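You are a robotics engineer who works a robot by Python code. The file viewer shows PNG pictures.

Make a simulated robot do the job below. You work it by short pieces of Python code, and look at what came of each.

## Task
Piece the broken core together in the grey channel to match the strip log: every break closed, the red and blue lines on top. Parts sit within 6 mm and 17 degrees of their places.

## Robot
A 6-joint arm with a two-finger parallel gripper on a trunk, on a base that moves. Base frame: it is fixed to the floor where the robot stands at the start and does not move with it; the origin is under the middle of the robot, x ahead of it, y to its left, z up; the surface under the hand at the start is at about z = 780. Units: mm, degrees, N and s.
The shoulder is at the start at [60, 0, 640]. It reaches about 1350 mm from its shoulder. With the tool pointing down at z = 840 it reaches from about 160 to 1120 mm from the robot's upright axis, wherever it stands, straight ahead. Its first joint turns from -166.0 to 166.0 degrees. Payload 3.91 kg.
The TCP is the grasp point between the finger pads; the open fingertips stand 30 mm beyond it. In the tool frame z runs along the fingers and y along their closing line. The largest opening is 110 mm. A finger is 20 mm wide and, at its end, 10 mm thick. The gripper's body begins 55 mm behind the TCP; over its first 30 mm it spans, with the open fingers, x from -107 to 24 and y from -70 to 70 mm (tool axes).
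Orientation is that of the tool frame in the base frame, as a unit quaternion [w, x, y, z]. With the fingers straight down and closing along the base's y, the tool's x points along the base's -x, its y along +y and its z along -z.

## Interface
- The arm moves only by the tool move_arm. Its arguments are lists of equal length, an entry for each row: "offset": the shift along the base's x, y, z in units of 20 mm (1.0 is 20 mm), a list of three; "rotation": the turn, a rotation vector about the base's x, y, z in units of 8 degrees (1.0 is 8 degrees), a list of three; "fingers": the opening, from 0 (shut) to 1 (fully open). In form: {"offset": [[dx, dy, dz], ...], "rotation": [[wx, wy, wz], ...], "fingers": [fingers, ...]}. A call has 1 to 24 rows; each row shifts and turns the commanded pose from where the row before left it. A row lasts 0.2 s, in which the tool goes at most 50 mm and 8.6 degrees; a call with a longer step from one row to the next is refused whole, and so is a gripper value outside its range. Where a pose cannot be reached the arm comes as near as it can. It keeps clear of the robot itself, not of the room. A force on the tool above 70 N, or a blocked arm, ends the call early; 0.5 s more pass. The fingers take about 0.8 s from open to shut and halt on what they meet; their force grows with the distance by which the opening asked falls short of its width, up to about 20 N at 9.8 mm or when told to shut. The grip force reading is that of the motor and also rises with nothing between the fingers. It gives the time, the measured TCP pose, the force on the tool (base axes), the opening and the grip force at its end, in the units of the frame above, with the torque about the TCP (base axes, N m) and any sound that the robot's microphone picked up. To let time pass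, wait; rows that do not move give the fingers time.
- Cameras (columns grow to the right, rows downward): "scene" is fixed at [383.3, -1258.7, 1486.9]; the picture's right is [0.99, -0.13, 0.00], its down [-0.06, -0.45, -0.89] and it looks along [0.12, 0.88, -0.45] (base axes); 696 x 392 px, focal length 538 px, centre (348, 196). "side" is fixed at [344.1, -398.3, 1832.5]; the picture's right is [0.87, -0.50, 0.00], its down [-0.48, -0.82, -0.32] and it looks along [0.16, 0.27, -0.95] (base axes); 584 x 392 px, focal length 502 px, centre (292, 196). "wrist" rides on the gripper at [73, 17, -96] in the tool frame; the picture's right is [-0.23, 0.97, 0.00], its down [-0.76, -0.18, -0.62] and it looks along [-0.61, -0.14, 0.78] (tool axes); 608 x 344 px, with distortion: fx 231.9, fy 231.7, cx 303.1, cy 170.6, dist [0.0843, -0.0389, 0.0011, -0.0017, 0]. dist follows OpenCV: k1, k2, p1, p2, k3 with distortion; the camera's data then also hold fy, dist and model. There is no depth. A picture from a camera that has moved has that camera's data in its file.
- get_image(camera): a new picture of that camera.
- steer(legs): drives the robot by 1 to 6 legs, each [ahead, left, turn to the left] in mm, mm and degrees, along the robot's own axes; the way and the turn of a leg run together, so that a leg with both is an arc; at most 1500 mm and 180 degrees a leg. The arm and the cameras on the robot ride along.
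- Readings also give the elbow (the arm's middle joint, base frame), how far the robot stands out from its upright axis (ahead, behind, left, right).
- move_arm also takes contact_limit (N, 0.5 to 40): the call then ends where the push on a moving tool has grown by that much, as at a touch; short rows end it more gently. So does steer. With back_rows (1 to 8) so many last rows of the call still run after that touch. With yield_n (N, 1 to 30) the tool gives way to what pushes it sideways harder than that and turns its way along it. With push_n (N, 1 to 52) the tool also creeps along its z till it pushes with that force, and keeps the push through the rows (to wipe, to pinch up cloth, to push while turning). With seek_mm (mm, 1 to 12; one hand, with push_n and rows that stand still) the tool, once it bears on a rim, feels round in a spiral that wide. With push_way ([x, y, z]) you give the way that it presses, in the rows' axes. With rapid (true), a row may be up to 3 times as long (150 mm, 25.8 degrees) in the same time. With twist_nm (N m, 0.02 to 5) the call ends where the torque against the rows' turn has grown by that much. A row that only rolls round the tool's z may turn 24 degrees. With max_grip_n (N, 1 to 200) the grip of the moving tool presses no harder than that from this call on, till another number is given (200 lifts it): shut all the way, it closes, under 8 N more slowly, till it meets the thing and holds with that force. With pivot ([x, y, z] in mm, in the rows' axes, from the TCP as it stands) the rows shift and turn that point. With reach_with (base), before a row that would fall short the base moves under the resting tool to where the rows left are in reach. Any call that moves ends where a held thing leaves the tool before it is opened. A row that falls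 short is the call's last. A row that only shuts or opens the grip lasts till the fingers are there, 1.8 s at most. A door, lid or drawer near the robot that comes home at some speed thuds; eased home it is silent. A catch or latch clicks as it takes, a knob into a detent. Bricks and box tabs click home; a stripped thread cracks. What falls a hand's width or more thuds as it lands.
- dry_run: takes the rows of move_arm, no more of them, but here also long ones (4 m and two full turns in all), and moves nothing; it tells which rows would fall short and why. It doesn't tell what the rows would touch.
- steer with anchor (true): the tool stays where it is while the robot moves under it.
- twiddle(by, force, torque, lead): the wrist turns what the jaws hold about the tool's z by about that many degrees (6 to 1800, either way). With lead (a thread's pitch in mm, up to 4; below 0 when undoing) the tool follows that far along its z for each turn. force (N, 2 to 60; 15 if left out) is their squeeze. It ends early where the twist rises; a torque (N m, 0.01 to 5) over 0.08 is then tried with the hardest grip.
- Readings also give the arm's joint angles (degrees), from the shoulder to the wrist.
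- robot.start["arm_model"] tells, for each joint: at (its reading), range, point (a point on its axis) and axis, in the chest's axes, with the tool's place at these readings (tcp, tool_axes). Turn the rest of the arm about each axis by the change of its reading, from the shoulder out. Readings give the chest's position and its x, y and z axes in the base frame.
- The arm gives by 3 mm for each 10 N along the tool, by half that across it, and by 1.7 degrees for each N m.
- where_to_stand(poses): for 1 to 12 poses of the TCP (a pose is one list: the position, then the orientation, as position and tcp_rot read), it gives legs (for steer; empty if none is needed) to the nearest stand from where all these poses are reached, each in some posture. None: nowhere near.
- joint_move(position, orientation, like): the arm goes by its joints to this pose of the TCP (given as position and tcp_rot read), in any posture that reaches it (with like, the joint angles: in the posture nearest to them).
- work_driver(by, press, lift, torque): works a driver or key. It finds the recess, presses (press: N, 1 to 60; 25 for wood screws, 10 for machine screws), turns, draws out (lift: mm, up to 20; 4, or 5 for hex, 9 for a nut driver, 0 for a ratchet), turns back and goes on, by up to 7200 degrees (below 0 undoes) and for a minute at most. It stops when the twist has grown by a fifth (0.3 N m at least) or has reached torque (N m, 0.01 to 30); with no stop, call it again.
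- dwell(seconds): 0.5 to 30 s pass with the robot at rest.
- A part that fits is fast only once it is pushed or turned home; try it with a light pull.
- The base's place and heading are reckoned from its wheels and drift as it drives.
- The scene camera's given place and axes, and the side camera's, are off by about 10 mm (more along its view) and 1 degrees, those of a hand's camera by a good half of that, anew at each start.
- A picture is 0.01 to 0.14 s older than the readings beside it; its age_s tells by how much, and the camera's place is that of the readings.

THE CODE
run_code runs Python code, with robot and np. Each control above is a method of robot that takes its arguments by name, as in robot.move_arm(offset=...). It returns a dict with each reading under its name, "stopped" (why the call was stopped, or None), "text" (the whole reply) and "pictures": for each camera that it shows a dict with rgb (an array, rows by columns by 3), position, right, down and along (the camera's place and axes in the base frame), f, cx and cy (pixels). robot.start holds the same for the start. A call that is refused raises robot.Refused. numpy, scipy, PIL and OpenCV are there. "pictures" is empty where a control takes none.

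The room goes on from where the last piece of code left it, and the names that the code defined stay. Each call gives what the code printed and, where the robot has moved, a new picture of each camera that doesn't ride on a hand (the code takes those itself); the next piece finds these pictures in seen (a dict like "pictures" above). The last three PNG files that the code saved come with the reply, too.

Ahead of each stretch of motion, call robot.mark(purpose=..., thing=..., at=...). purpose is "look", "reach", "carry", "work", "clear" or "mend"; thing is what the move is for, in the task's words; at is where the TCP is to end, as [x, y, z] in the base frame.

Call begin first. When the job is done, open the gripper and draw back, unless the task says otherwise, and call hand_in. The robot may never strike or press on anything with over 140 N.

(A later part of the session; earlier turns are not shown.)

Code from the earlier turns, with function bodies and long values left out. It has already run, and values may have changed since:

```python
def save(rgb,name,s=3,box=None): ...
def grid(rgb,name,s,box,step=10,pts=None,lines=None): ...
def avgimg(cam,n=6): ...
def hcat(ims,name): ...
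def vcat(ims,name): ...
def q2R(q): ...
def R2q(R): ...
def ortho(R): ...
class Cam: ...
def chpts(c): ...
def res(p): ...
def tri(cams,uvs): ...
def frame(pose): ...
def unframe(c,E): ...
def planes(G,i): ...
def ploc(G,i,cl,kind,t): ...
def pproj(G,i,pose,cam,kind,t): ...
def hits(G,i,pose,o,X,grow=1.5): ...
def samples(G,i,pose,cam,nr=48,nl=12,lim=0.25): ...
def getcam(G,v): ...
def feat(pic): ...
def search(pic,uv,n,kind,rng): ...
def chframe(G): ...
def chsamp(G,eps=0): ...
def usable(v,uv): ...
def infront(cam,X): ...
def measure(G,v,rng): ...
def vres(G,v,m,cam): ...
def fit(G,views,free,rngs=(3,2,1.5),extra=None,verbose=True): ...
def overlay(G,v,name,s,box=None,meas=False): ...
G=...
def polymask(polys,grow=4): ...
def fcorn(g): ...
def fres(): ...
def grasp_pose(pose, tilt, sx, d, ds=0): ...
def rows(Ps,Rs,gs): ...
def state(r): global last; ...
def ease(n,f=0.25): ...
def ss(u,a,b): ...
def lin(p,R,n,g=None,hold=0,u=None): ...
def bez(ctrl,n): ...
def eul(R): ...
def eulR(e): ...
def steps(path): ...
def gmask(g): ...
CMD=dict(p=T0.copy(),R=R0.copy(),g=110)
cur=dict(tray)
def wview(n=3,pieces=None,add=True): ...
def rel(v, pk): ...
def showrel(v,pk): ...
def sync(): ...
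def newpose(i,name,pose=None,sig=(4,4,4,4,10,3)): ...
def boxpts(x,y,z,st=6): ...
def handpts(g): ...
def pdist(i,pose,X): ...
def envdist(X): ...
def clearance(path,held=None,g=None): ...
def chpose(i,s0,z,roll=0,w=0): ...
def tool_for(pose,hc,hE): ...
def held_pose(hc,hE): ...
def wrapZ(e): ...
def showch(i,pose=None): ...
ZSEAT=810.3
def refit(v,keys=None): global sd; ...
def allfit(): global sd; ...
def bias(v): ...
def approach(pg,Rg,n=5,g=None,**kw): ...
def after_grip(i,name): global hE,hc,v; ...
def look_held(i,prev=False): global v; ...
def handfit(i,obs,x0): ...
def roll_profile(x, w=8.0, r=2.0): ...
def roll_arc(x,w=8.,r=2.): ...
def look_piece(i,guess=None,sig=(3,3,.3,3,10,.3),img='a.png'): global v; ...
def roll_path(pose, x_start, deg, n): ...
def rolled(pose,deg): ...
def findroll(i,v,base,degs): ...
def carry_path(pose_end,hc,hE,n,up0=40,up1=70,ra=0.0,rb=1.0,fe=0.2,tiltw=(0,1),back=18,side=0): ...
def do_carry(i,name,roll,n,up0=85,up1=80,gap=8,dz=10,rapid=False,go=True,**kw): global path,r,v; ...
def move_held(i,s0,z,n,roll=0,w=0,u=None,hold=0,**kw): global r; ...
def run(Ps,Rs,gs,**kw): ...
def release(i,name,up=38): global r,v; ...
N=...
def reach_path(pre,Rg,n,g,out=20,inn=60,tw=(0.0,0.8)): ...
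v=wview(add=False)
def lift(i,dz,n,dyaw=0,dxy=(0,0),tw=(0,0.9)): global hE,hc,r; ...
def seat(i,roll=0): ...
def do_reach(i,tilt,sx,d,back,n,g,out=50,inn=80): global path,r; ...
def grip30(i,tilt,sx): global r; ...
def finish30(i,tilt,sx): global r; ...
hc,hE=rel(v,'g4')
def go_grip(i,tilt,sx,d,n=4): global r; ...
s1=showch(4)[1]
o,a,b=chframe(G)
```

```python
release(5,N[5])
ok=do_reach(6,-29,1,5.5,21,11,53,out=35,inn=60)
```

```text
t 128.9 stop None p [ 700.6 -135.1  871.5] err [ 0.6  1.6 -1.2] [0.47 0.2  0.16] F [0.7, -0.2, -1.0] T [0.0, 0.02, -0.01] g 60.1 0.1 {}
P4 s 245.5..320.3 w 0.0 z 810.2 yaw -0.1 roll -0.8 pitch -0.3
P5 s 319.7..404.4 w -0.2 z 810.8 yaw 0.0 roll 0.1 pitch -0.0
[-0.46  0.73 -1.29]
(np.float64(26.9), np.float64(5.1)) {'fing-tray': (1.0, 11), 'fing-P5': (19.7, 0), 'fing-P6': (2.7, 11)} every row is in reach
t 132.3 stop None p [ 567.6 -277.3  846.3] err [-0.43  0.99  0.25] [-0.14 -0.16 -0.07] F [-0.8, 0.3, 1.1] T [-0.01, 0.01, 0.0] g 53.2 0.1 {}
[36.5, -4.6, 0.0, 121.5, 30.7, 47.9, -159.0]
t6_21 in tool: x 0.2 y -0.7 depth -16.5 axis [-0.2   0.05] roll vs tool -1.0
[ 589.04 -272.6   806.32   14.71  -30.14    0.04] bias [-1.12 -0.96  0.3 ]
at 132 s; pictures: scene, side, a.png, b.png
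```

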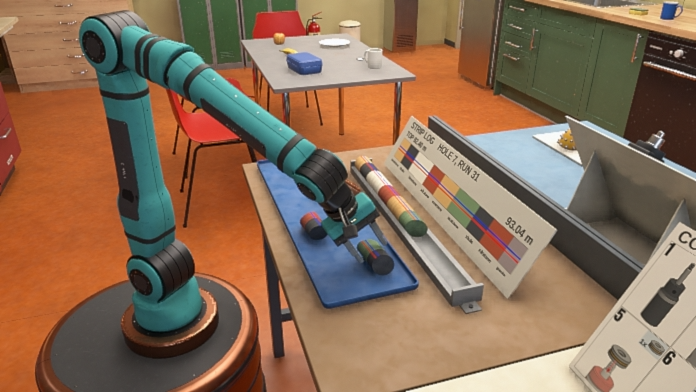

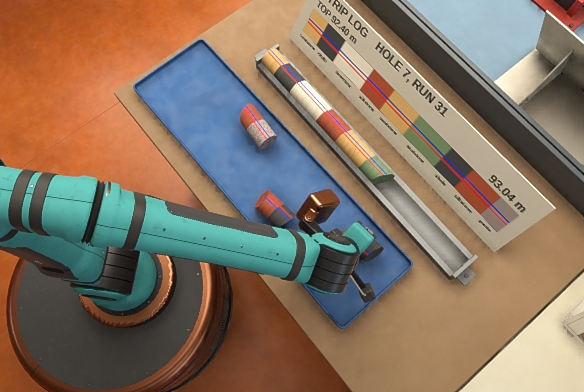

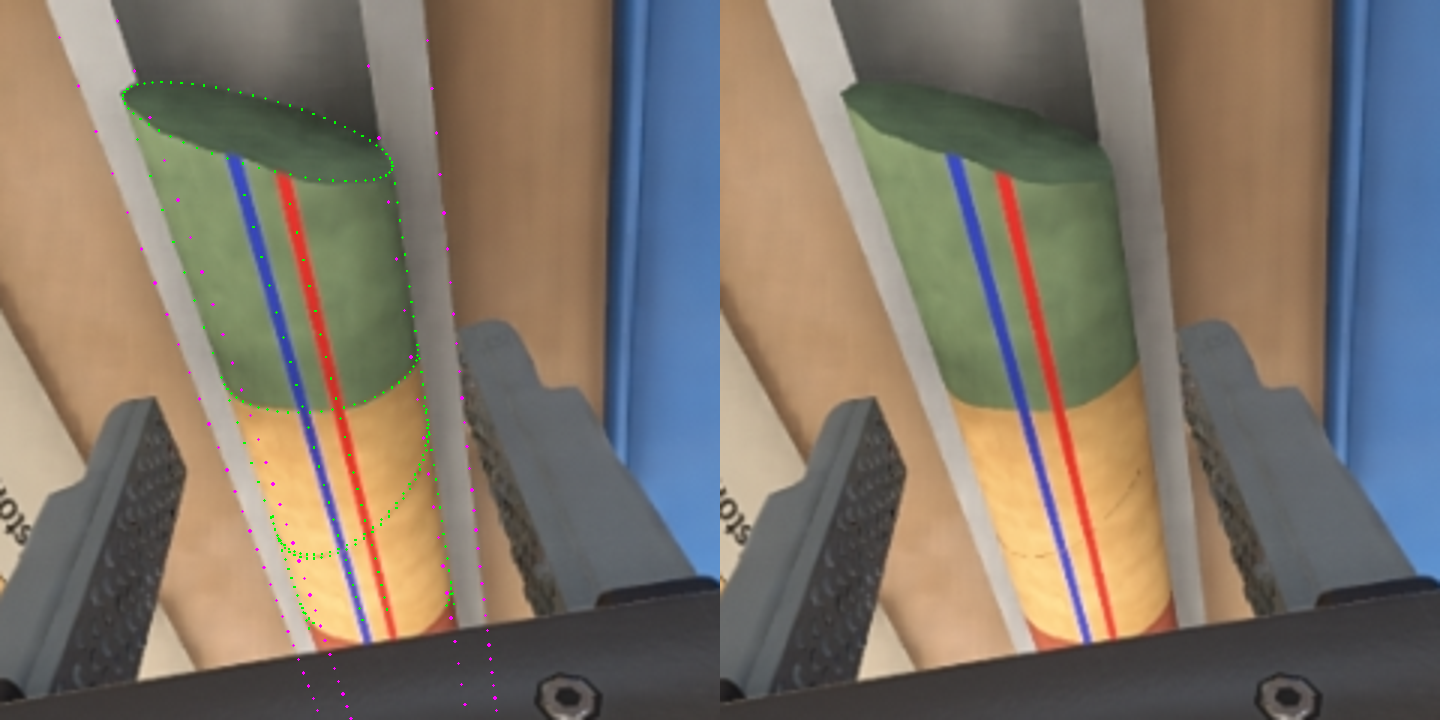

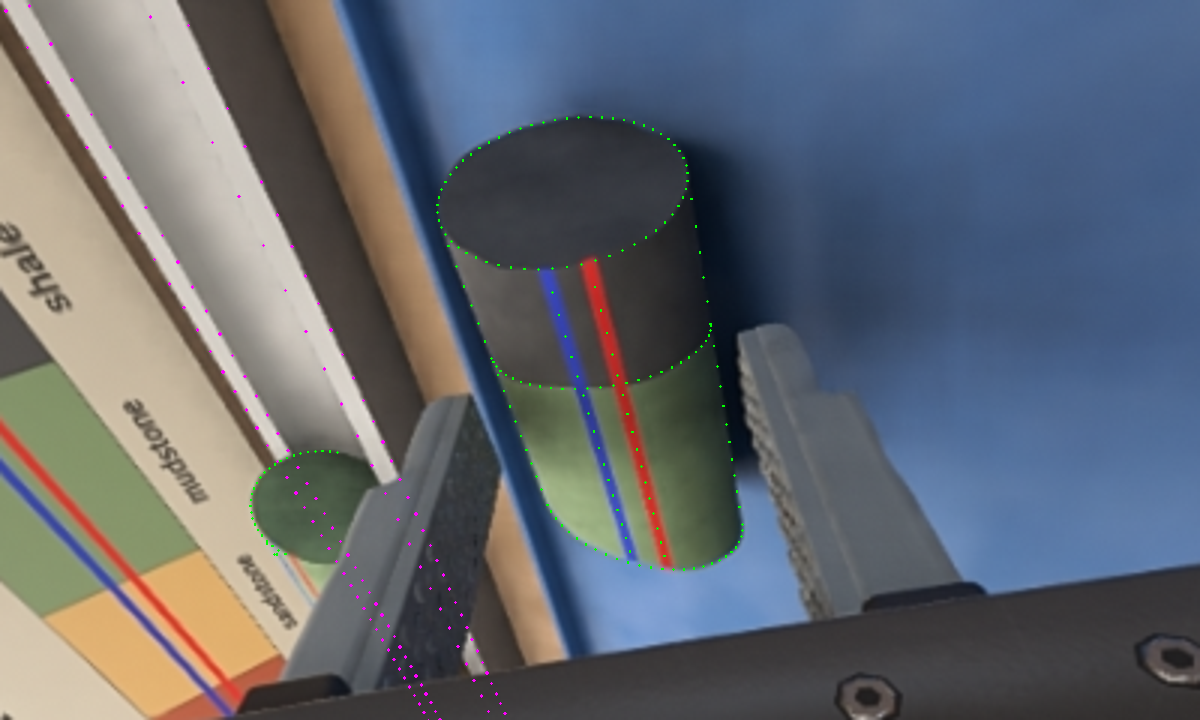

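```python
po=G[cur[6]].copy();po[5]=0;pg,Rg=grasp_pose(po,-29,1,4.6)
r=approach(pg-bias(v),Rg,6,contact_limit=5);look_piece(6);c_,_=rel(v,cur[6])
if abs(c_[1])<2 and 30-c_[2]>1: ok=finish30(6,-29,1)
```

```text
t 133.9 stop None p [ 577.3 -276.4  828.4] err [-0.95 -1.63  0.16] [-0.05 -0.23 -0.14] F [0.0, 0.7, -0.2] T [-0.02, 0.0, 0.01] g 53.2 0.0 {}
t6_22 in tool: x -1.1 y -0.2 depth 4.5 axis [-0.21 -0.05] roll vs tool -1.0
[ 589.45 -272.12  806.29   14.62  -30.08    0.09] bias [0.26 0.04 0.07]
t 134.8 stop None p [ 578.8 -275.2  828.6] err [ 0.54 -0.18  2.  ] [-0.14 -0.16 -0.06] F [0.0, -0.2, 0.1] T [-0.02, 0.04, 0.0] g 50.1 0.0 {}
t6_23 in tool: x 0.0 y 0.5 depth 6.8 axis [-0.14 -0.17] roll vs tool -1.1
[ 589.3  -272.17  806.22   14.55  -30.16    0.1 ] bias [-0.01  0.28 -1.87]
t 135.7 stop None p [ 578.8 -275.1  828.7] err [-0.05  0.09  0.19] [0.12 0.33 0.05] F [0.7, 0.0, 4.5] T [-0.08, -0.09, -0.08] g 47.1 20.2 {}
g6 in tool: x -0.0 y -0.2 depth 6.6 axis [-0.15 -0.24] roll vs tool -0.8
at 136 s; pictures: scene, side, a.png
```

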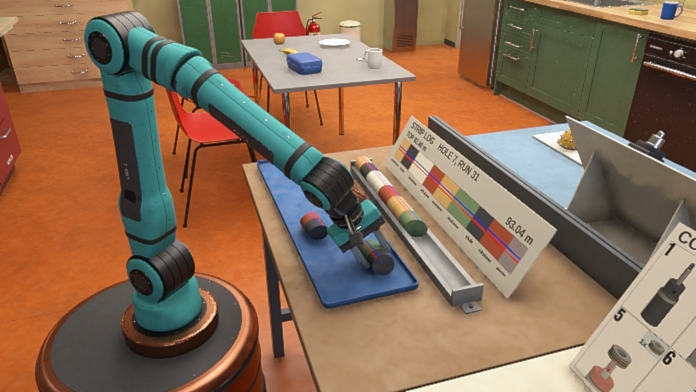

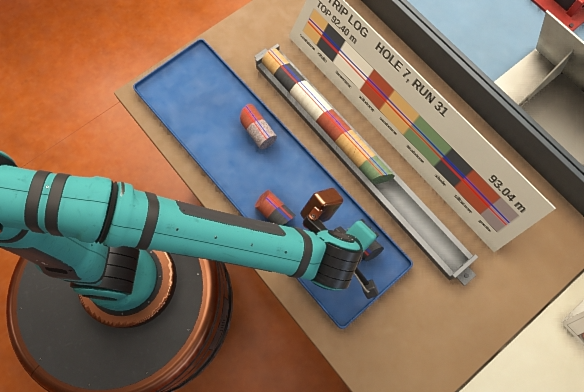

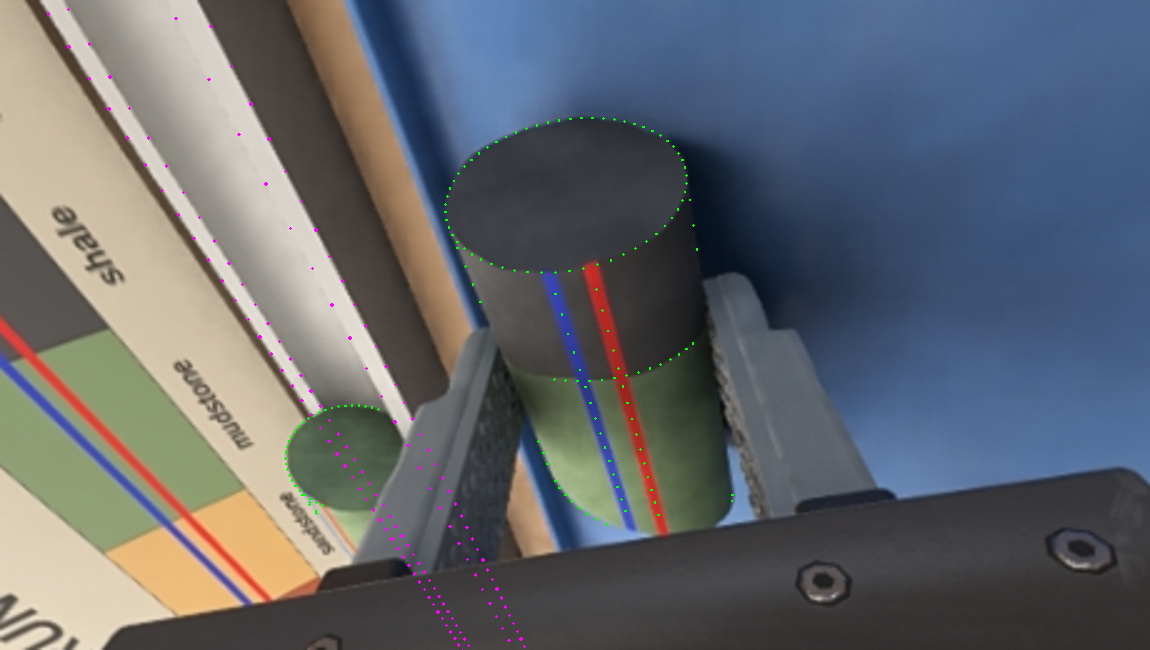

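```python
if lift(6,22,7,-2): ok=do_carry(6,N[6],-0.3,11,up0=22,up1=28,gap=8,dz=10)
```

```text
P5 s 319.7..404.4 w -0.2 z 810.8 yaw 0.0 roll 0.1 pitch -0.0
(np.float64(5.8), np.float64(6.9)) {'fing-tray': (5.7, 0), 'held-tray': (2.8, 0)}
t 137.5 stop None p [ 588.6 -270.1  851.3] err [-1.41  2.06 -2.38] [ 0.05 -0.18  0.28] F [0.0, -0.4, -3.4] T [0.01, 0.02, 0.01] g 47.1 19.7 {}
h6_19 in tool: x -0.1 y -0.1 depth 6.3 axis [-0.23 -0.32] roll vs tool -0.7
P5 s 319.7..404.4 w -0.2 z 810.8 yaw 0.0 roll 0.1 pitch -0.0
P6 s 437.2..514.9 w -129.8 z 828.0 yaw 3.4 roll -0.2 pitch 0.2
bias [ 1.44 -0.78  0.39]
P5 s 319.7..404.4 w -0.2 z 810.8 yaw 0.0 roll 0.1 pitch -0.0
(np.float64(17.7), np.float64(0.4)) {'fing-rail': (12.3, 10), 'fing-P5': (18.8, 10), 'held-tray': (13.8, 10), 'held-rail': (5.6, 10), 'held-P5': (7.5, 10)}
every row is in reach
t 140.1 stop None p [ 714.7 -225.6  845.1] err [ 0.63 -0.04  1.07] [ 0.2  -0.04  0.08] F [-0.5, 1.0, -3.5] T [-0.03, -0.01, 0.0] g 47.1 20.1 {}
[19.2, 11.6, 0.0, 100.1, 0.4, 68.7, -118.4]
h6_20 in tool: x 0.1 y 0.1 depth 6.8 axis [-0.27 -0.29] roll vs tool -0.4
P5 s 319.7..404.4 w -0.2 z 810.8 yaw 0.0 roll 0.1 pitch -0.0
P6 s 412.5..490.2 w -0.1 z 820.7 yaw 0.0 roll -0.2 pitch -0.3
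bias [-0.58  0.08 -1.17]
at 140 s; pictures: scene, side, a.png
```

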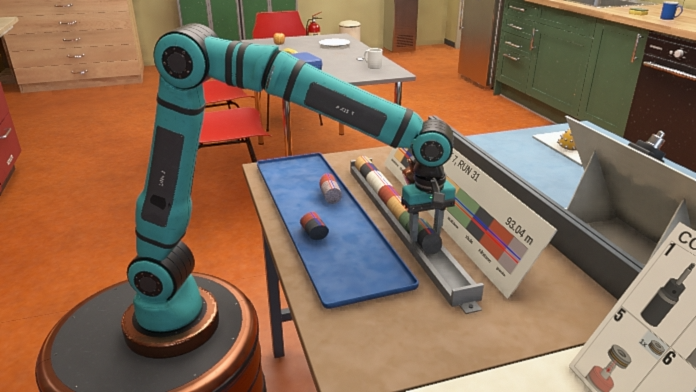

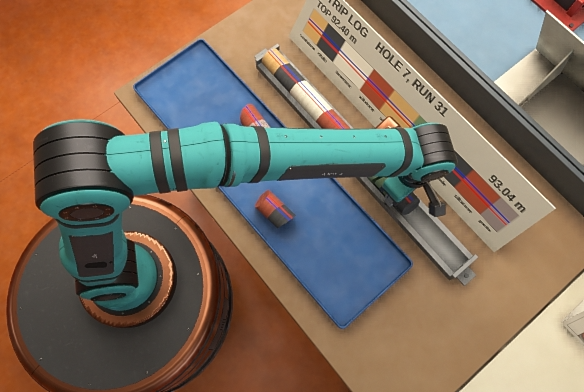

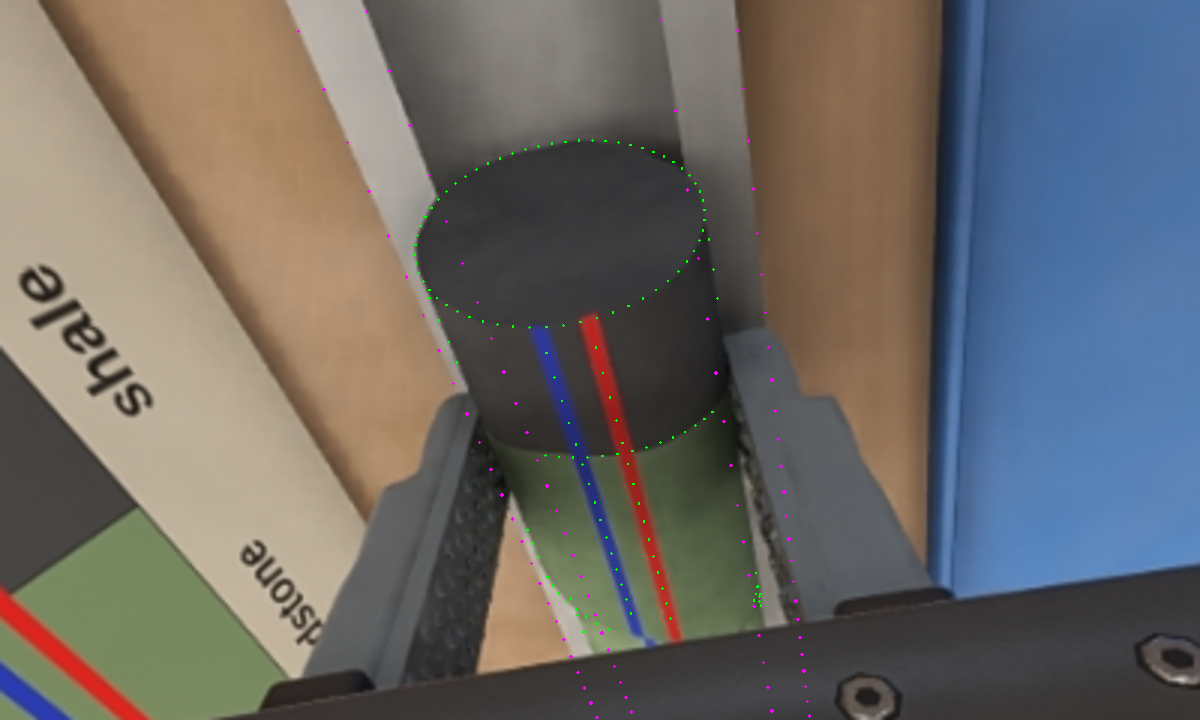

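```python
def seat(i,roll=0,over=1.3):
    s1=showch(i-1)[1]
    move_held(i,s1+3.2,ZSEAT+1.1,4,roll,hold=1,contact_limit=4)
    if G[cur[i]][2]<ZSEAT+3: move_held(i,s1-over,ZSEAT+0.7,5,roll,hold=3,contact_limit=5)
    grid(v['pic']['rgb'],'b.png',4,(190,0,410,230),0)
seat(6,-0.2)
```

```text
P5 s 319.7..404.4 w -0.2 z 810.8 yaw 0.0 roll 0.1 pitch -0.0
t 141.8 stop stopped in row 5: the force on the tool changed by as much as was asked; the commanded pose now lies on the row's line, as far along as the tool got p [ 715.1 -223.   835.7] err [ 1.05 -2.35 -0.12] [-0.12 -0.01 -0.01] F [0.4, 0.7, -2.4] T [-0.02, 0.0, 0.04] g 47.1 20.1 {}
h6_21 in tool: x 0.0 y 0.0 depth 6.7 axis [-0.22 -0.22] roll vs tool -0.5
P5 s 319.7..404.4 w -0.2 z 810.8 yaw 0.0 roll 0.1 pitch -0.0
P6 s 409.9..487.7 w 0.6 z 812.3 yaw -0.0 roll -0.1 pitch 0.1
bias [-0.74  0.24 -0.08]
t 143.6 stop None p [ 711.9 -216.3  834.1] err [-1.56  0.14 -0.32] [-0.44 -0.03  0.08] F [0.3, -4.0, -1.0] T [-0.12, -0.02, 0.02] g 47.1 20.3 {'mean force': [0.77, -2.68, -1.94]}
h6_22 in tool: x -0.2 y -0.1 depth 6.3 axis [-0.15 -0.3 ] roll vs tool -0.7
P5 s 319.7..404.4 w -0.2 z 810.8 yaw 0.0 roll 0.1 pitch -0.0
P6 s 403.5..481.2 w -0.6 z 810.9 yaw -0.1 roll -0.3 pitch 0.4
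bias [ 0.15 -0.41  0.55]
at 144 s; pictures: scene, side, a.png, b.png
```

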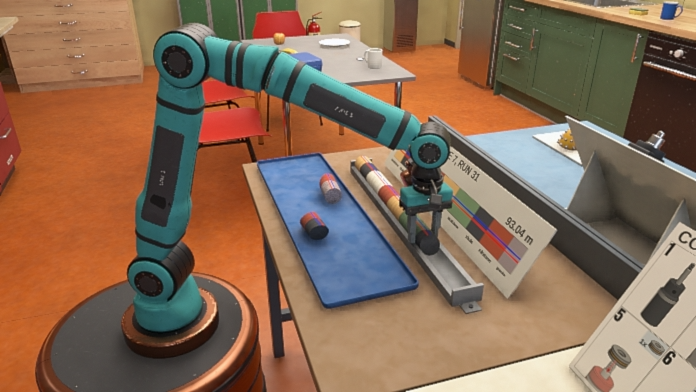

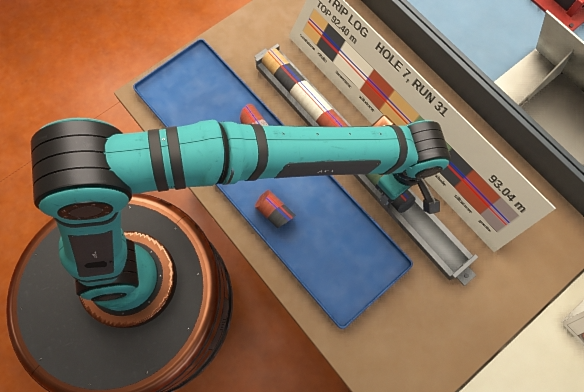

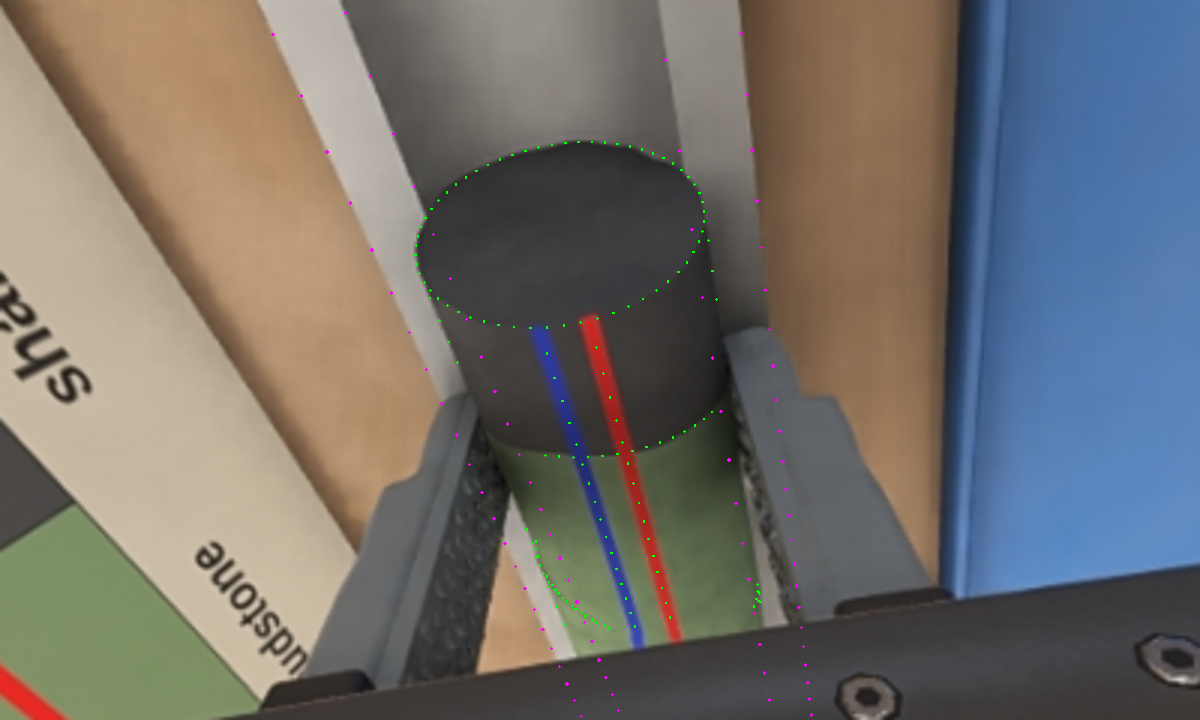

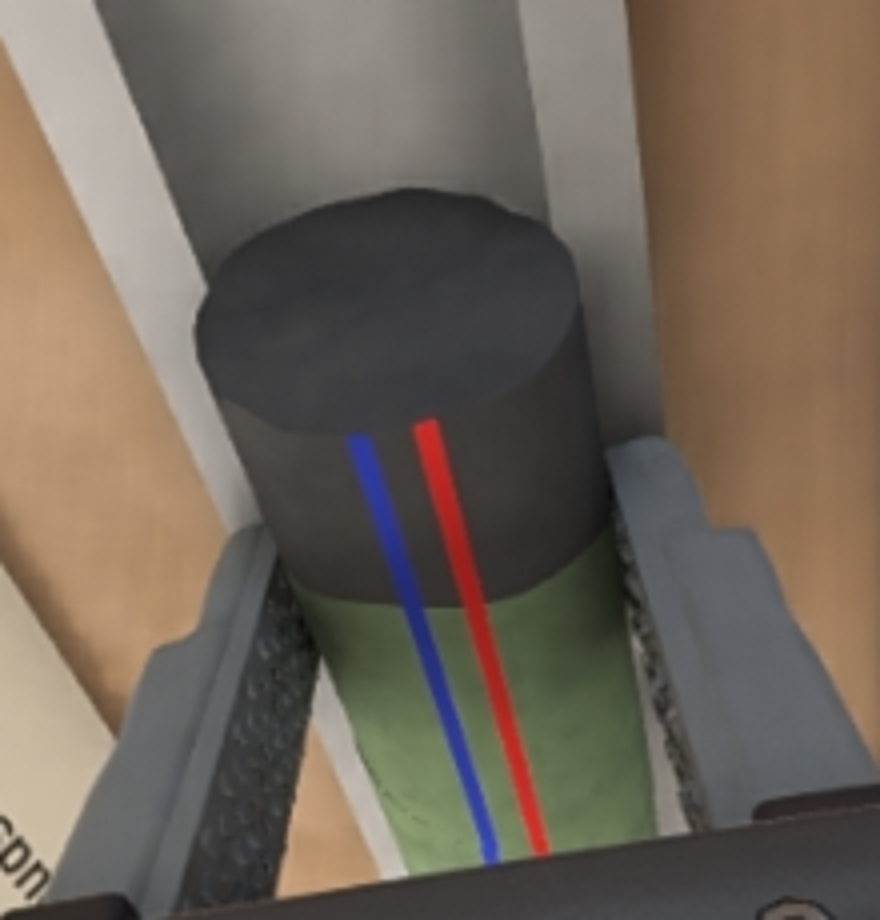

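```python
release(6,N[6])
ok=do_reach(7,-15,-1,7.3,20,13,57,out=40,inn=60)
```

```text
t 145.7 stop None p [ 713.5 -215.8  874.1] err [1.6 0.5 2. ] [ 0.07  0.09 -0.  ] F [0.2, -0.2, -0.2] T [-0.04, 0.0, -0.02] g 60.2 0.0 {}
P5 s 319.7..404.4 w -0.2 z 810.8 yaw 0.0 roll 0.1 pitch -0.0
P6 s 403.4..481.2 w -0.3 z 810.3 yaw -0.0 roll 0.1 pitch 0.2
[-0.37  0.19 -0.67]
(np.float64(27.0), np.float64(2.3)) {'fing-tray': (6.5, 13), 'fing-P7': (4.7, 13)} every row is in reach
t 148.9 stop None p [ 475.4 -117.   847.3] err [ 0.02  1.23 -0.2 ] [ 0.26 -0.03 -0.01] F [0.2, -0.7, -0.2] T [0.02, 0.02, 0.01] g 56.9 0.1 {}
[12.5, -8.5, 0.0, 123.2, -6.8, 78.6, -115.8]
t7_24 in tool: x 2.4 y 0.7 depth -11.9 axis [0.34 0.43] roll vs tool -0.3
[ 463.96 -121.39  806.39 -164.2   -15.08   -0.04] bias [-1.04  0.73 -0.53]
at 149 s; pictures: scene, side, a.png, b.png
```

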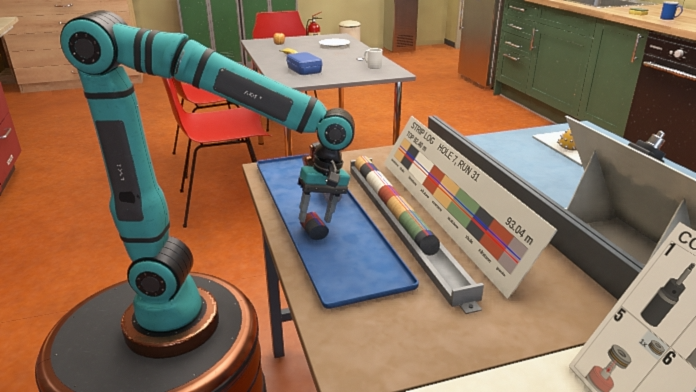

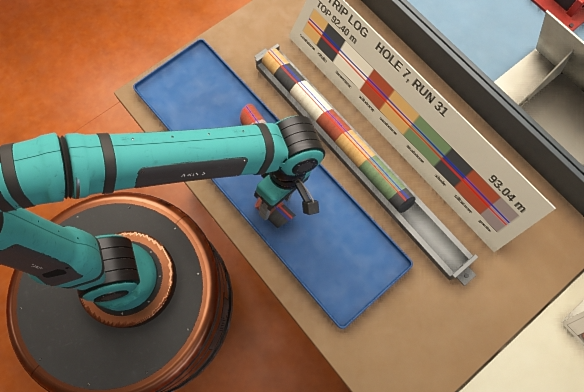

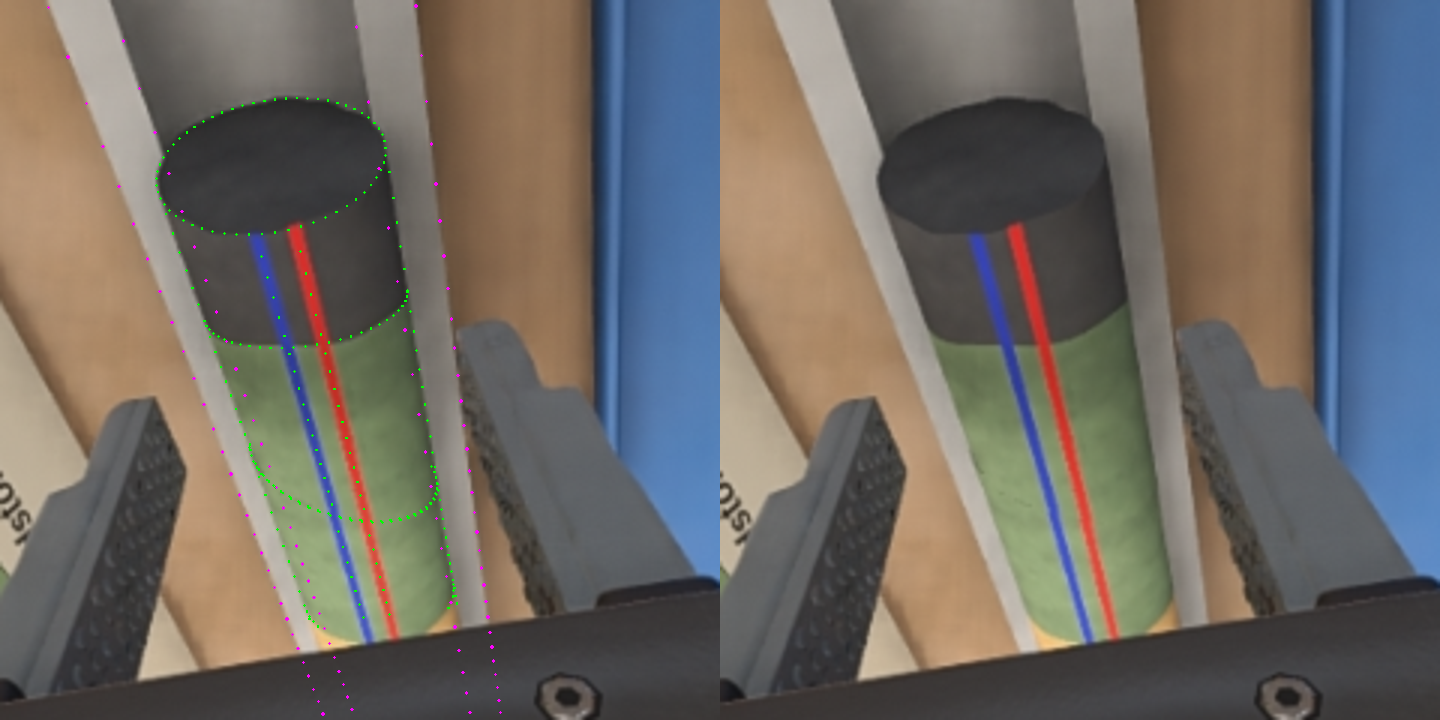

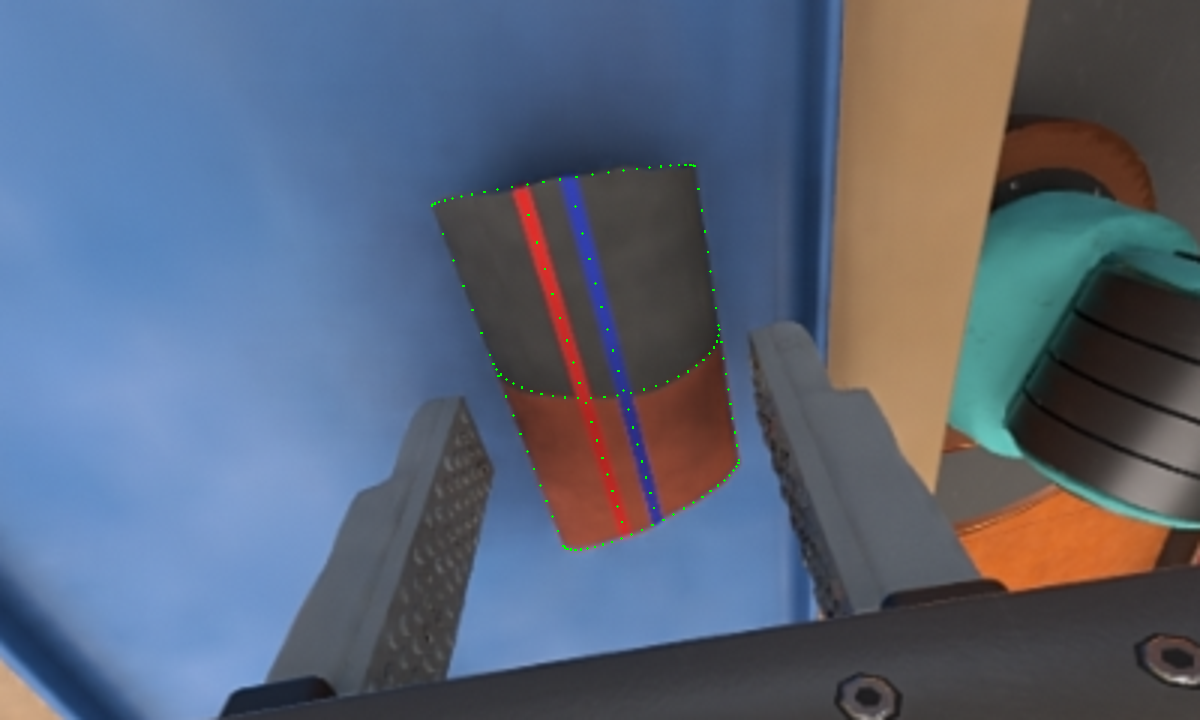

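```python
if go_grip(7,-15,-1,7.2) and 5.7<30-hc[2]<8.5:
    if lift(7,40,8,-22,(15,-10),tw=(0,0.7)): ok=do_carry(7,N[7],0,24,up0=20,up1=65,fe=0.12,rb=0.92,back=25,gap=6,dz=11)
```

```text
t 150.6 stop None p [ 471.2 -120.5  828. ] err [ 0.52  0.01 -0.94] [-0.28  0.21 -0.27] F [0.2, 0.1, -0.3] T [0.02, 0.04, -0.02] g 56.9 0.0 {}
t7_25 in tool: x -0.8 y -0.2 depth 8.4 axis [ 0.54 -0.04] roll vs tool -0.1
[ 464.06 -120.75  806.4  -164.23  -15.1    -0.07] bias [-1.68  0.46 -0.64]
t 152.0 stop None p [ 470.7 -121.1  828.7] err [-0.74 -0.67 -0.22] [-0.02 -0.07  0.42] F [0.0, 1.2, -0.8] T [-0.07, -0.04, 0.0] g 47.3 19.8 {}
g7 in tool: x -1.0 y 0.1 depth 7.3 axis [ 0.14 -0.06] roll vs tool -0.5
P6 s 403.4..481.2 w -0.3 z 810.3 yaw -0.0 roll 0.1 pitch 0.2
(np.float64(7.8), np.float64(6.8)) {'fing-tray': (10.6, 0), 'held-tray': (2.0, 0)}
t 154.3 stop None p [ 479.9 -133.1  870.3] err [ 0.45 -0.3   0.78] [ 0.4  -0.05 -0.25] F [-0.3, -0.4, -3.2] T [0.01, 0.0, -0.01] g 47.3 20.2 {}
h7_23 in tool: x -0.9 y 0.1 depth 7.5 axis [ 0.14 -0.08] roll vs tool -0.5
P6 s 403.4..481.2 w -0.3 z 810.3 yaw -0.0 roll 0.1 pitch 0.2
P7 s 285.1..359.6 w -216.7 z 846.1 yaw 164.4 roll 0.1 pitch 0.2
bias [-0.77 -0.96 -1.66]
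P6 s 403.4..481.2 w -0.3 z 810.3 yaw -0.0 roll 0.1 pitch 0.2
(np.float64(17.6), np.float64(8.2)) {'fing-rail': (12.0, 23), 'held-tray': (14.8, 23), 'held-rail': (6.0, 23), 'held-P6': (8.7, 23)}
every row is in reach
t 159.9 stop None p [ 725.5 -296.4  842.7] err [-0.3   0.25 -1.12] [0.36 0.09 0.06] F [0.4, 0.1, -2.7] T [0.0, -0.04, 0.0] g 47.3 19.9 {}
[24.1, 15.1, 0.0, 95.5, 0.1, 69.9, 56.5]
h7_24 in tool: x -1.1 y 0.1 depth 7.3 axis [-0.05  0.08] roll vs tool -0.1
P6 s 403.4..481.2 w -0.3 z 810.3 yaw -0.0 roll 0.1 pitch 0.2
P7 s 487.2..561.7 w -0.0 z 819.8 yaw -0.2 roll 0.4 pitch -0.5
bias [ 0.33 -0.17 -0.14]
at 160 s; pictures: scene, side, a.png
```

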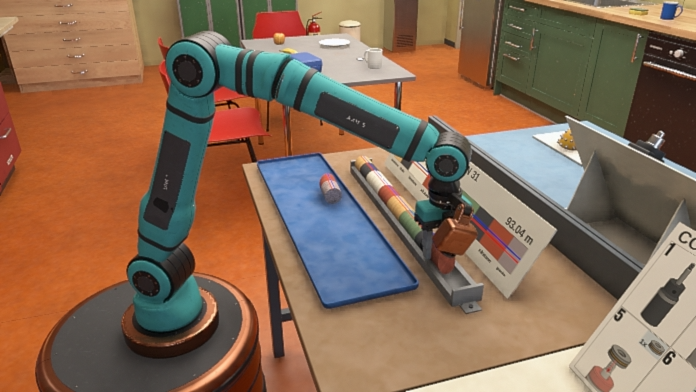

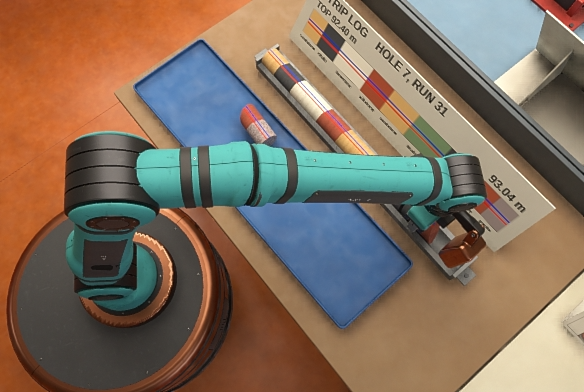

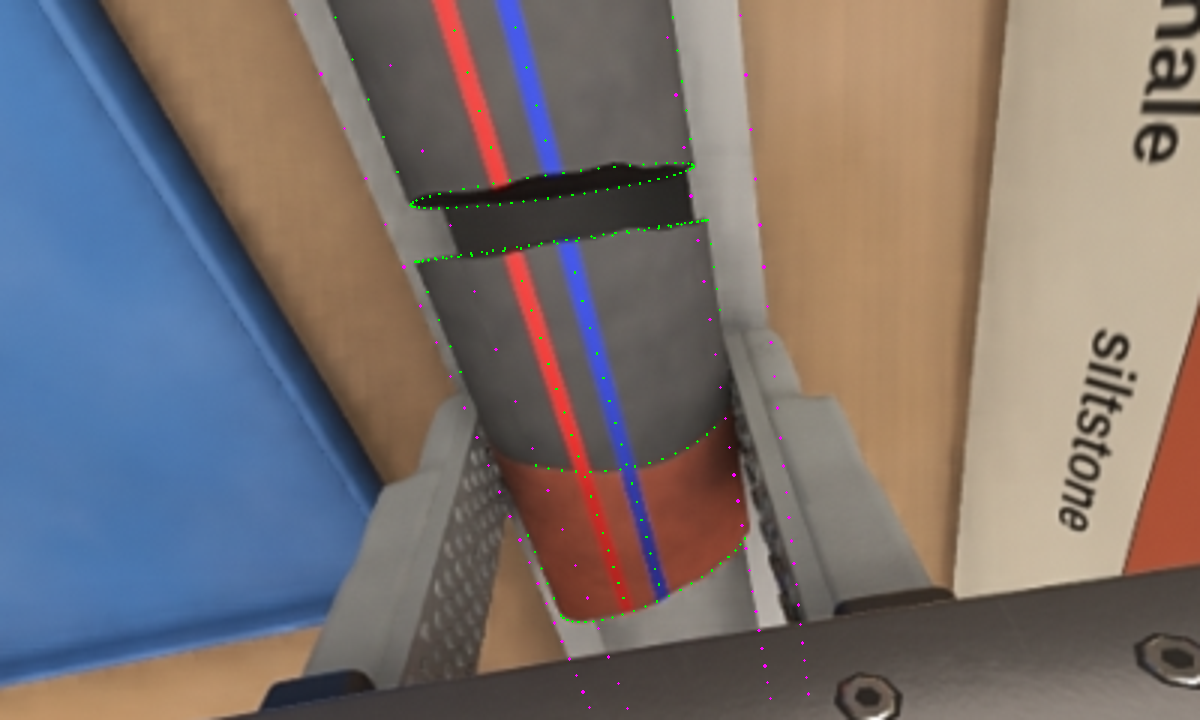

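```python
seat(7,0,0.8)
```

```text
P6 s 403.4..481.2 w -0.3 z 810.3 yaw -0.0 roll 0.1 pitch 0.2
t 161.6 stop stopped in row 5: the force on the tool changed by as much as was asked; the commanded pose now lies on the row's line, as far along as the tool got p [ 724.9 -294.6  835.5] err [-0.15 -1.07  1.23] [-0.07  0.3   0.06] F [0.3, 0.0, -2.9] T [0.02, -0.01, 0.01] g 47.3 20.3 {}
h7_25 in tool: x -1.1 y 0.1 depth 7.3 axis [-0.14  0.11] roll vs tool -0.2
P6 s 403.4..481.2 w -0.3 z 810.3 yaw -0.0 roll 0.1 pitch 0.2
P7 s 484.3..558.9 w -1.3 z 812.9 yaw -0.2 roll 0.4 pitch -0.1
bias [-0.81  0.85  0.12]
t 163.3 stop None p [ 725.2 -290.3  833. ] err [-0.31  0.29 -0.62] [ 0.05 -0.1   0.22] F [-1.9, -3.4, -1.4] T [0.07, 0.07, 0.07] g 47.3 20.6 {'mean force': [-1.81, -2.34, -1.75]}
h7_26 in tool: x -1.2 y 0.0 depth 7.1 axis [-0.05  0.19] roll vs tool -0.1
P6 s 403.4..481.2 w -0.3 z 810.3 yaw -0.0 roll 0.1 pitch 0.2
P7 s 481.2..555.8 w 0.2 z 810.7 yaw -0.1 roll 0.2 pitch -0.2
bias [-0.19 -0.06  0.54]
at 163 s; pictures: scene, side, a.png, b.png
```

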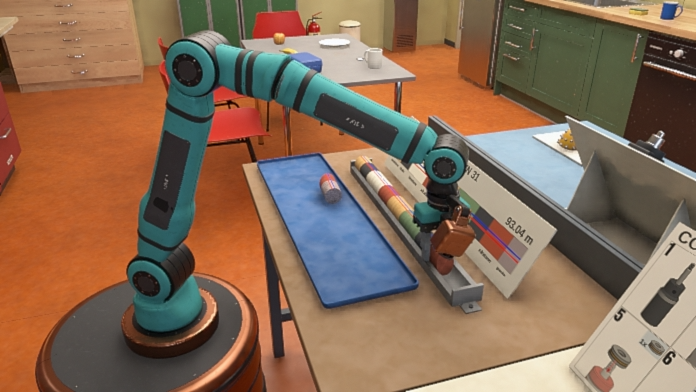

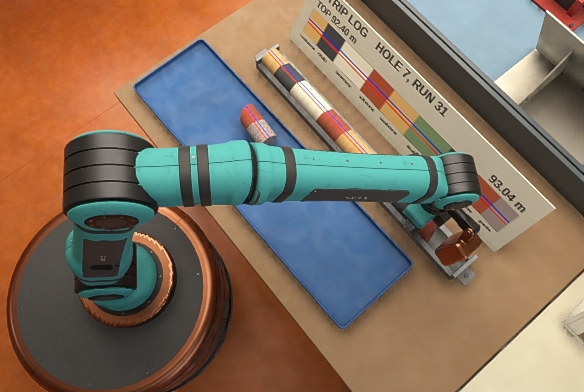

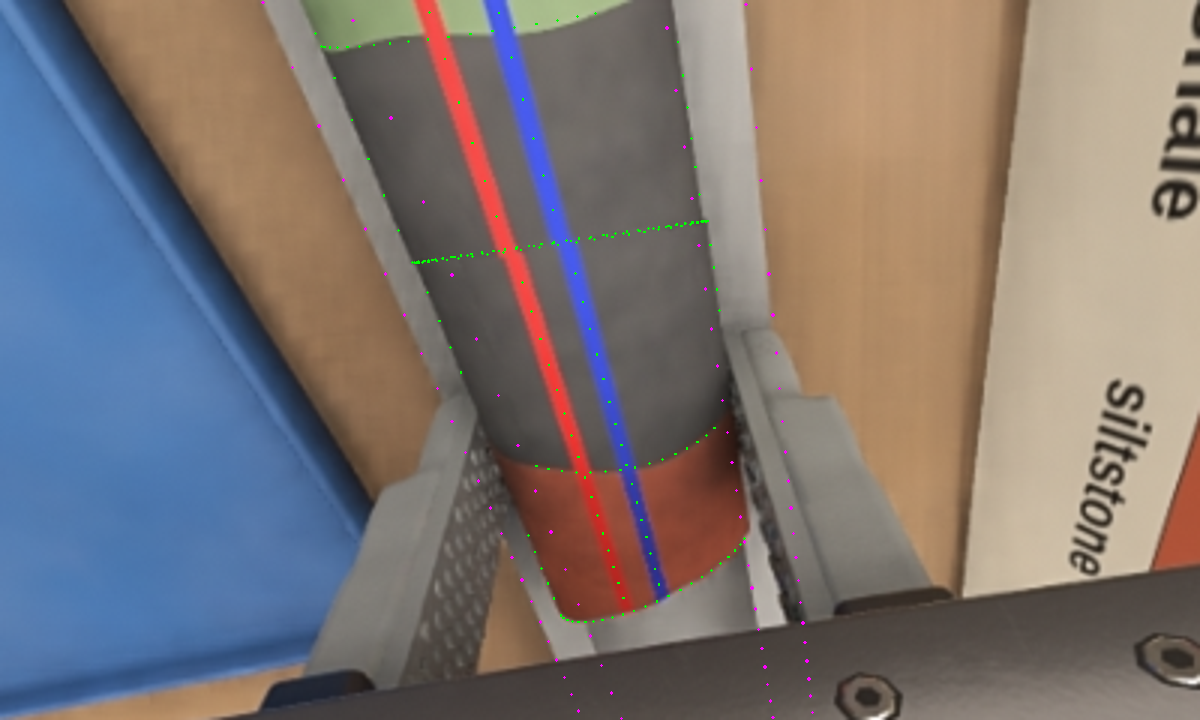

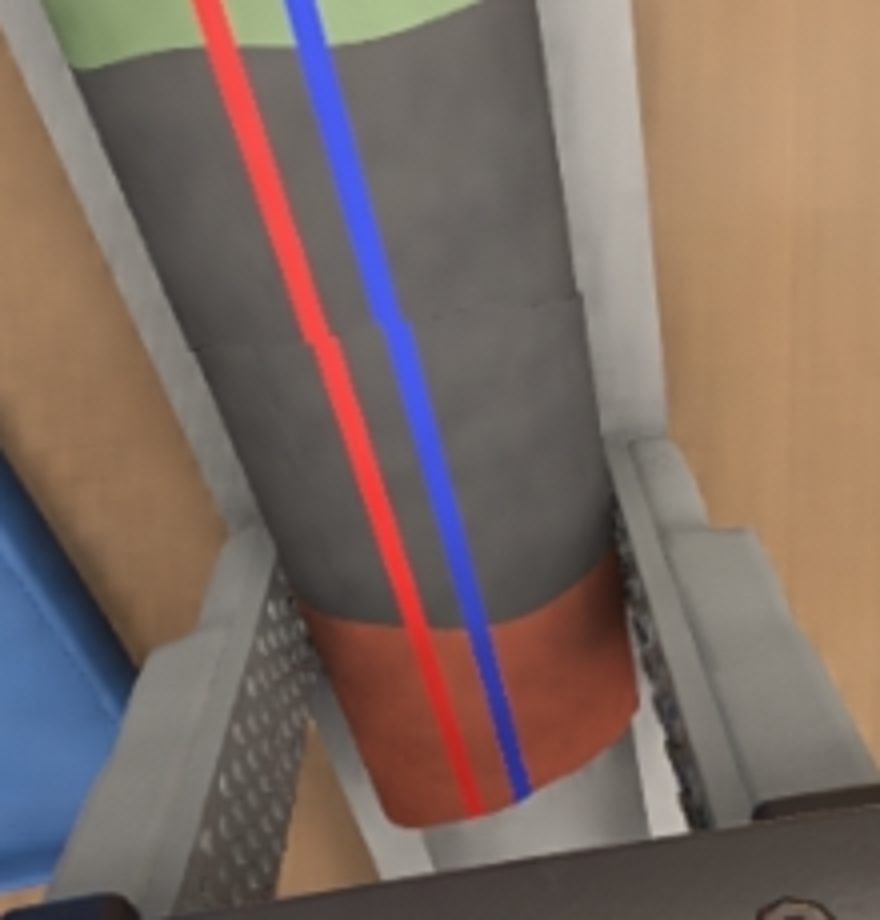

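```python
release(7,N[7])
ok=do_reach(8,0,-1,7.2,20,16,57,out=50,inn=60)
```

```text
t 165.1 stop None p [ 724.1 -289.7  872.2] err [-1.1  0.6  1.2] [0. 0. 0.] F [-0.3, 0.3, 0.0] T [0.03, 0.01, 0.02] g 60.1 0.1 {}
P6 s 403.4..481.2 w -0.3 z 810.3 yaw -0.0 roll 0.1 pitch 0.2
P7 s 481.5..556.1 w -0.0 z 810.4 yaw 0.1 roll -0.6 pitch -0.4
[ 0.43 -0.21 -0.75]
(np.float64(33.5), np.float64(0.5)) {'fing-tray': (16.4, 16), 'fing-P8': (4.7, 16)} every row is in reach
t 169.5 stop None p [529.1  67.2 849.7] err [2.03 1.53 0.6 ] [-0.16 -0.01 -0.34] F [-0.2, -0.8, 0.6] T [0.01, 0.02, 0.03] g 56.7 0.1 {}
[-8.2, -9.2, 0.0, 122.9, -0.1, 66.1, 93.5]
t8_26 in tool: x -2.1 y -1.0 depth -11.9 axis [0.65 0.27] roll vs tool -0.1
[527.25  65.23 806.29   5.52  -0.2   -0.1 ] bias [-1.11  0.28 -1.51]
at 170 s; pictures: scene, side, a.png, b.png
```

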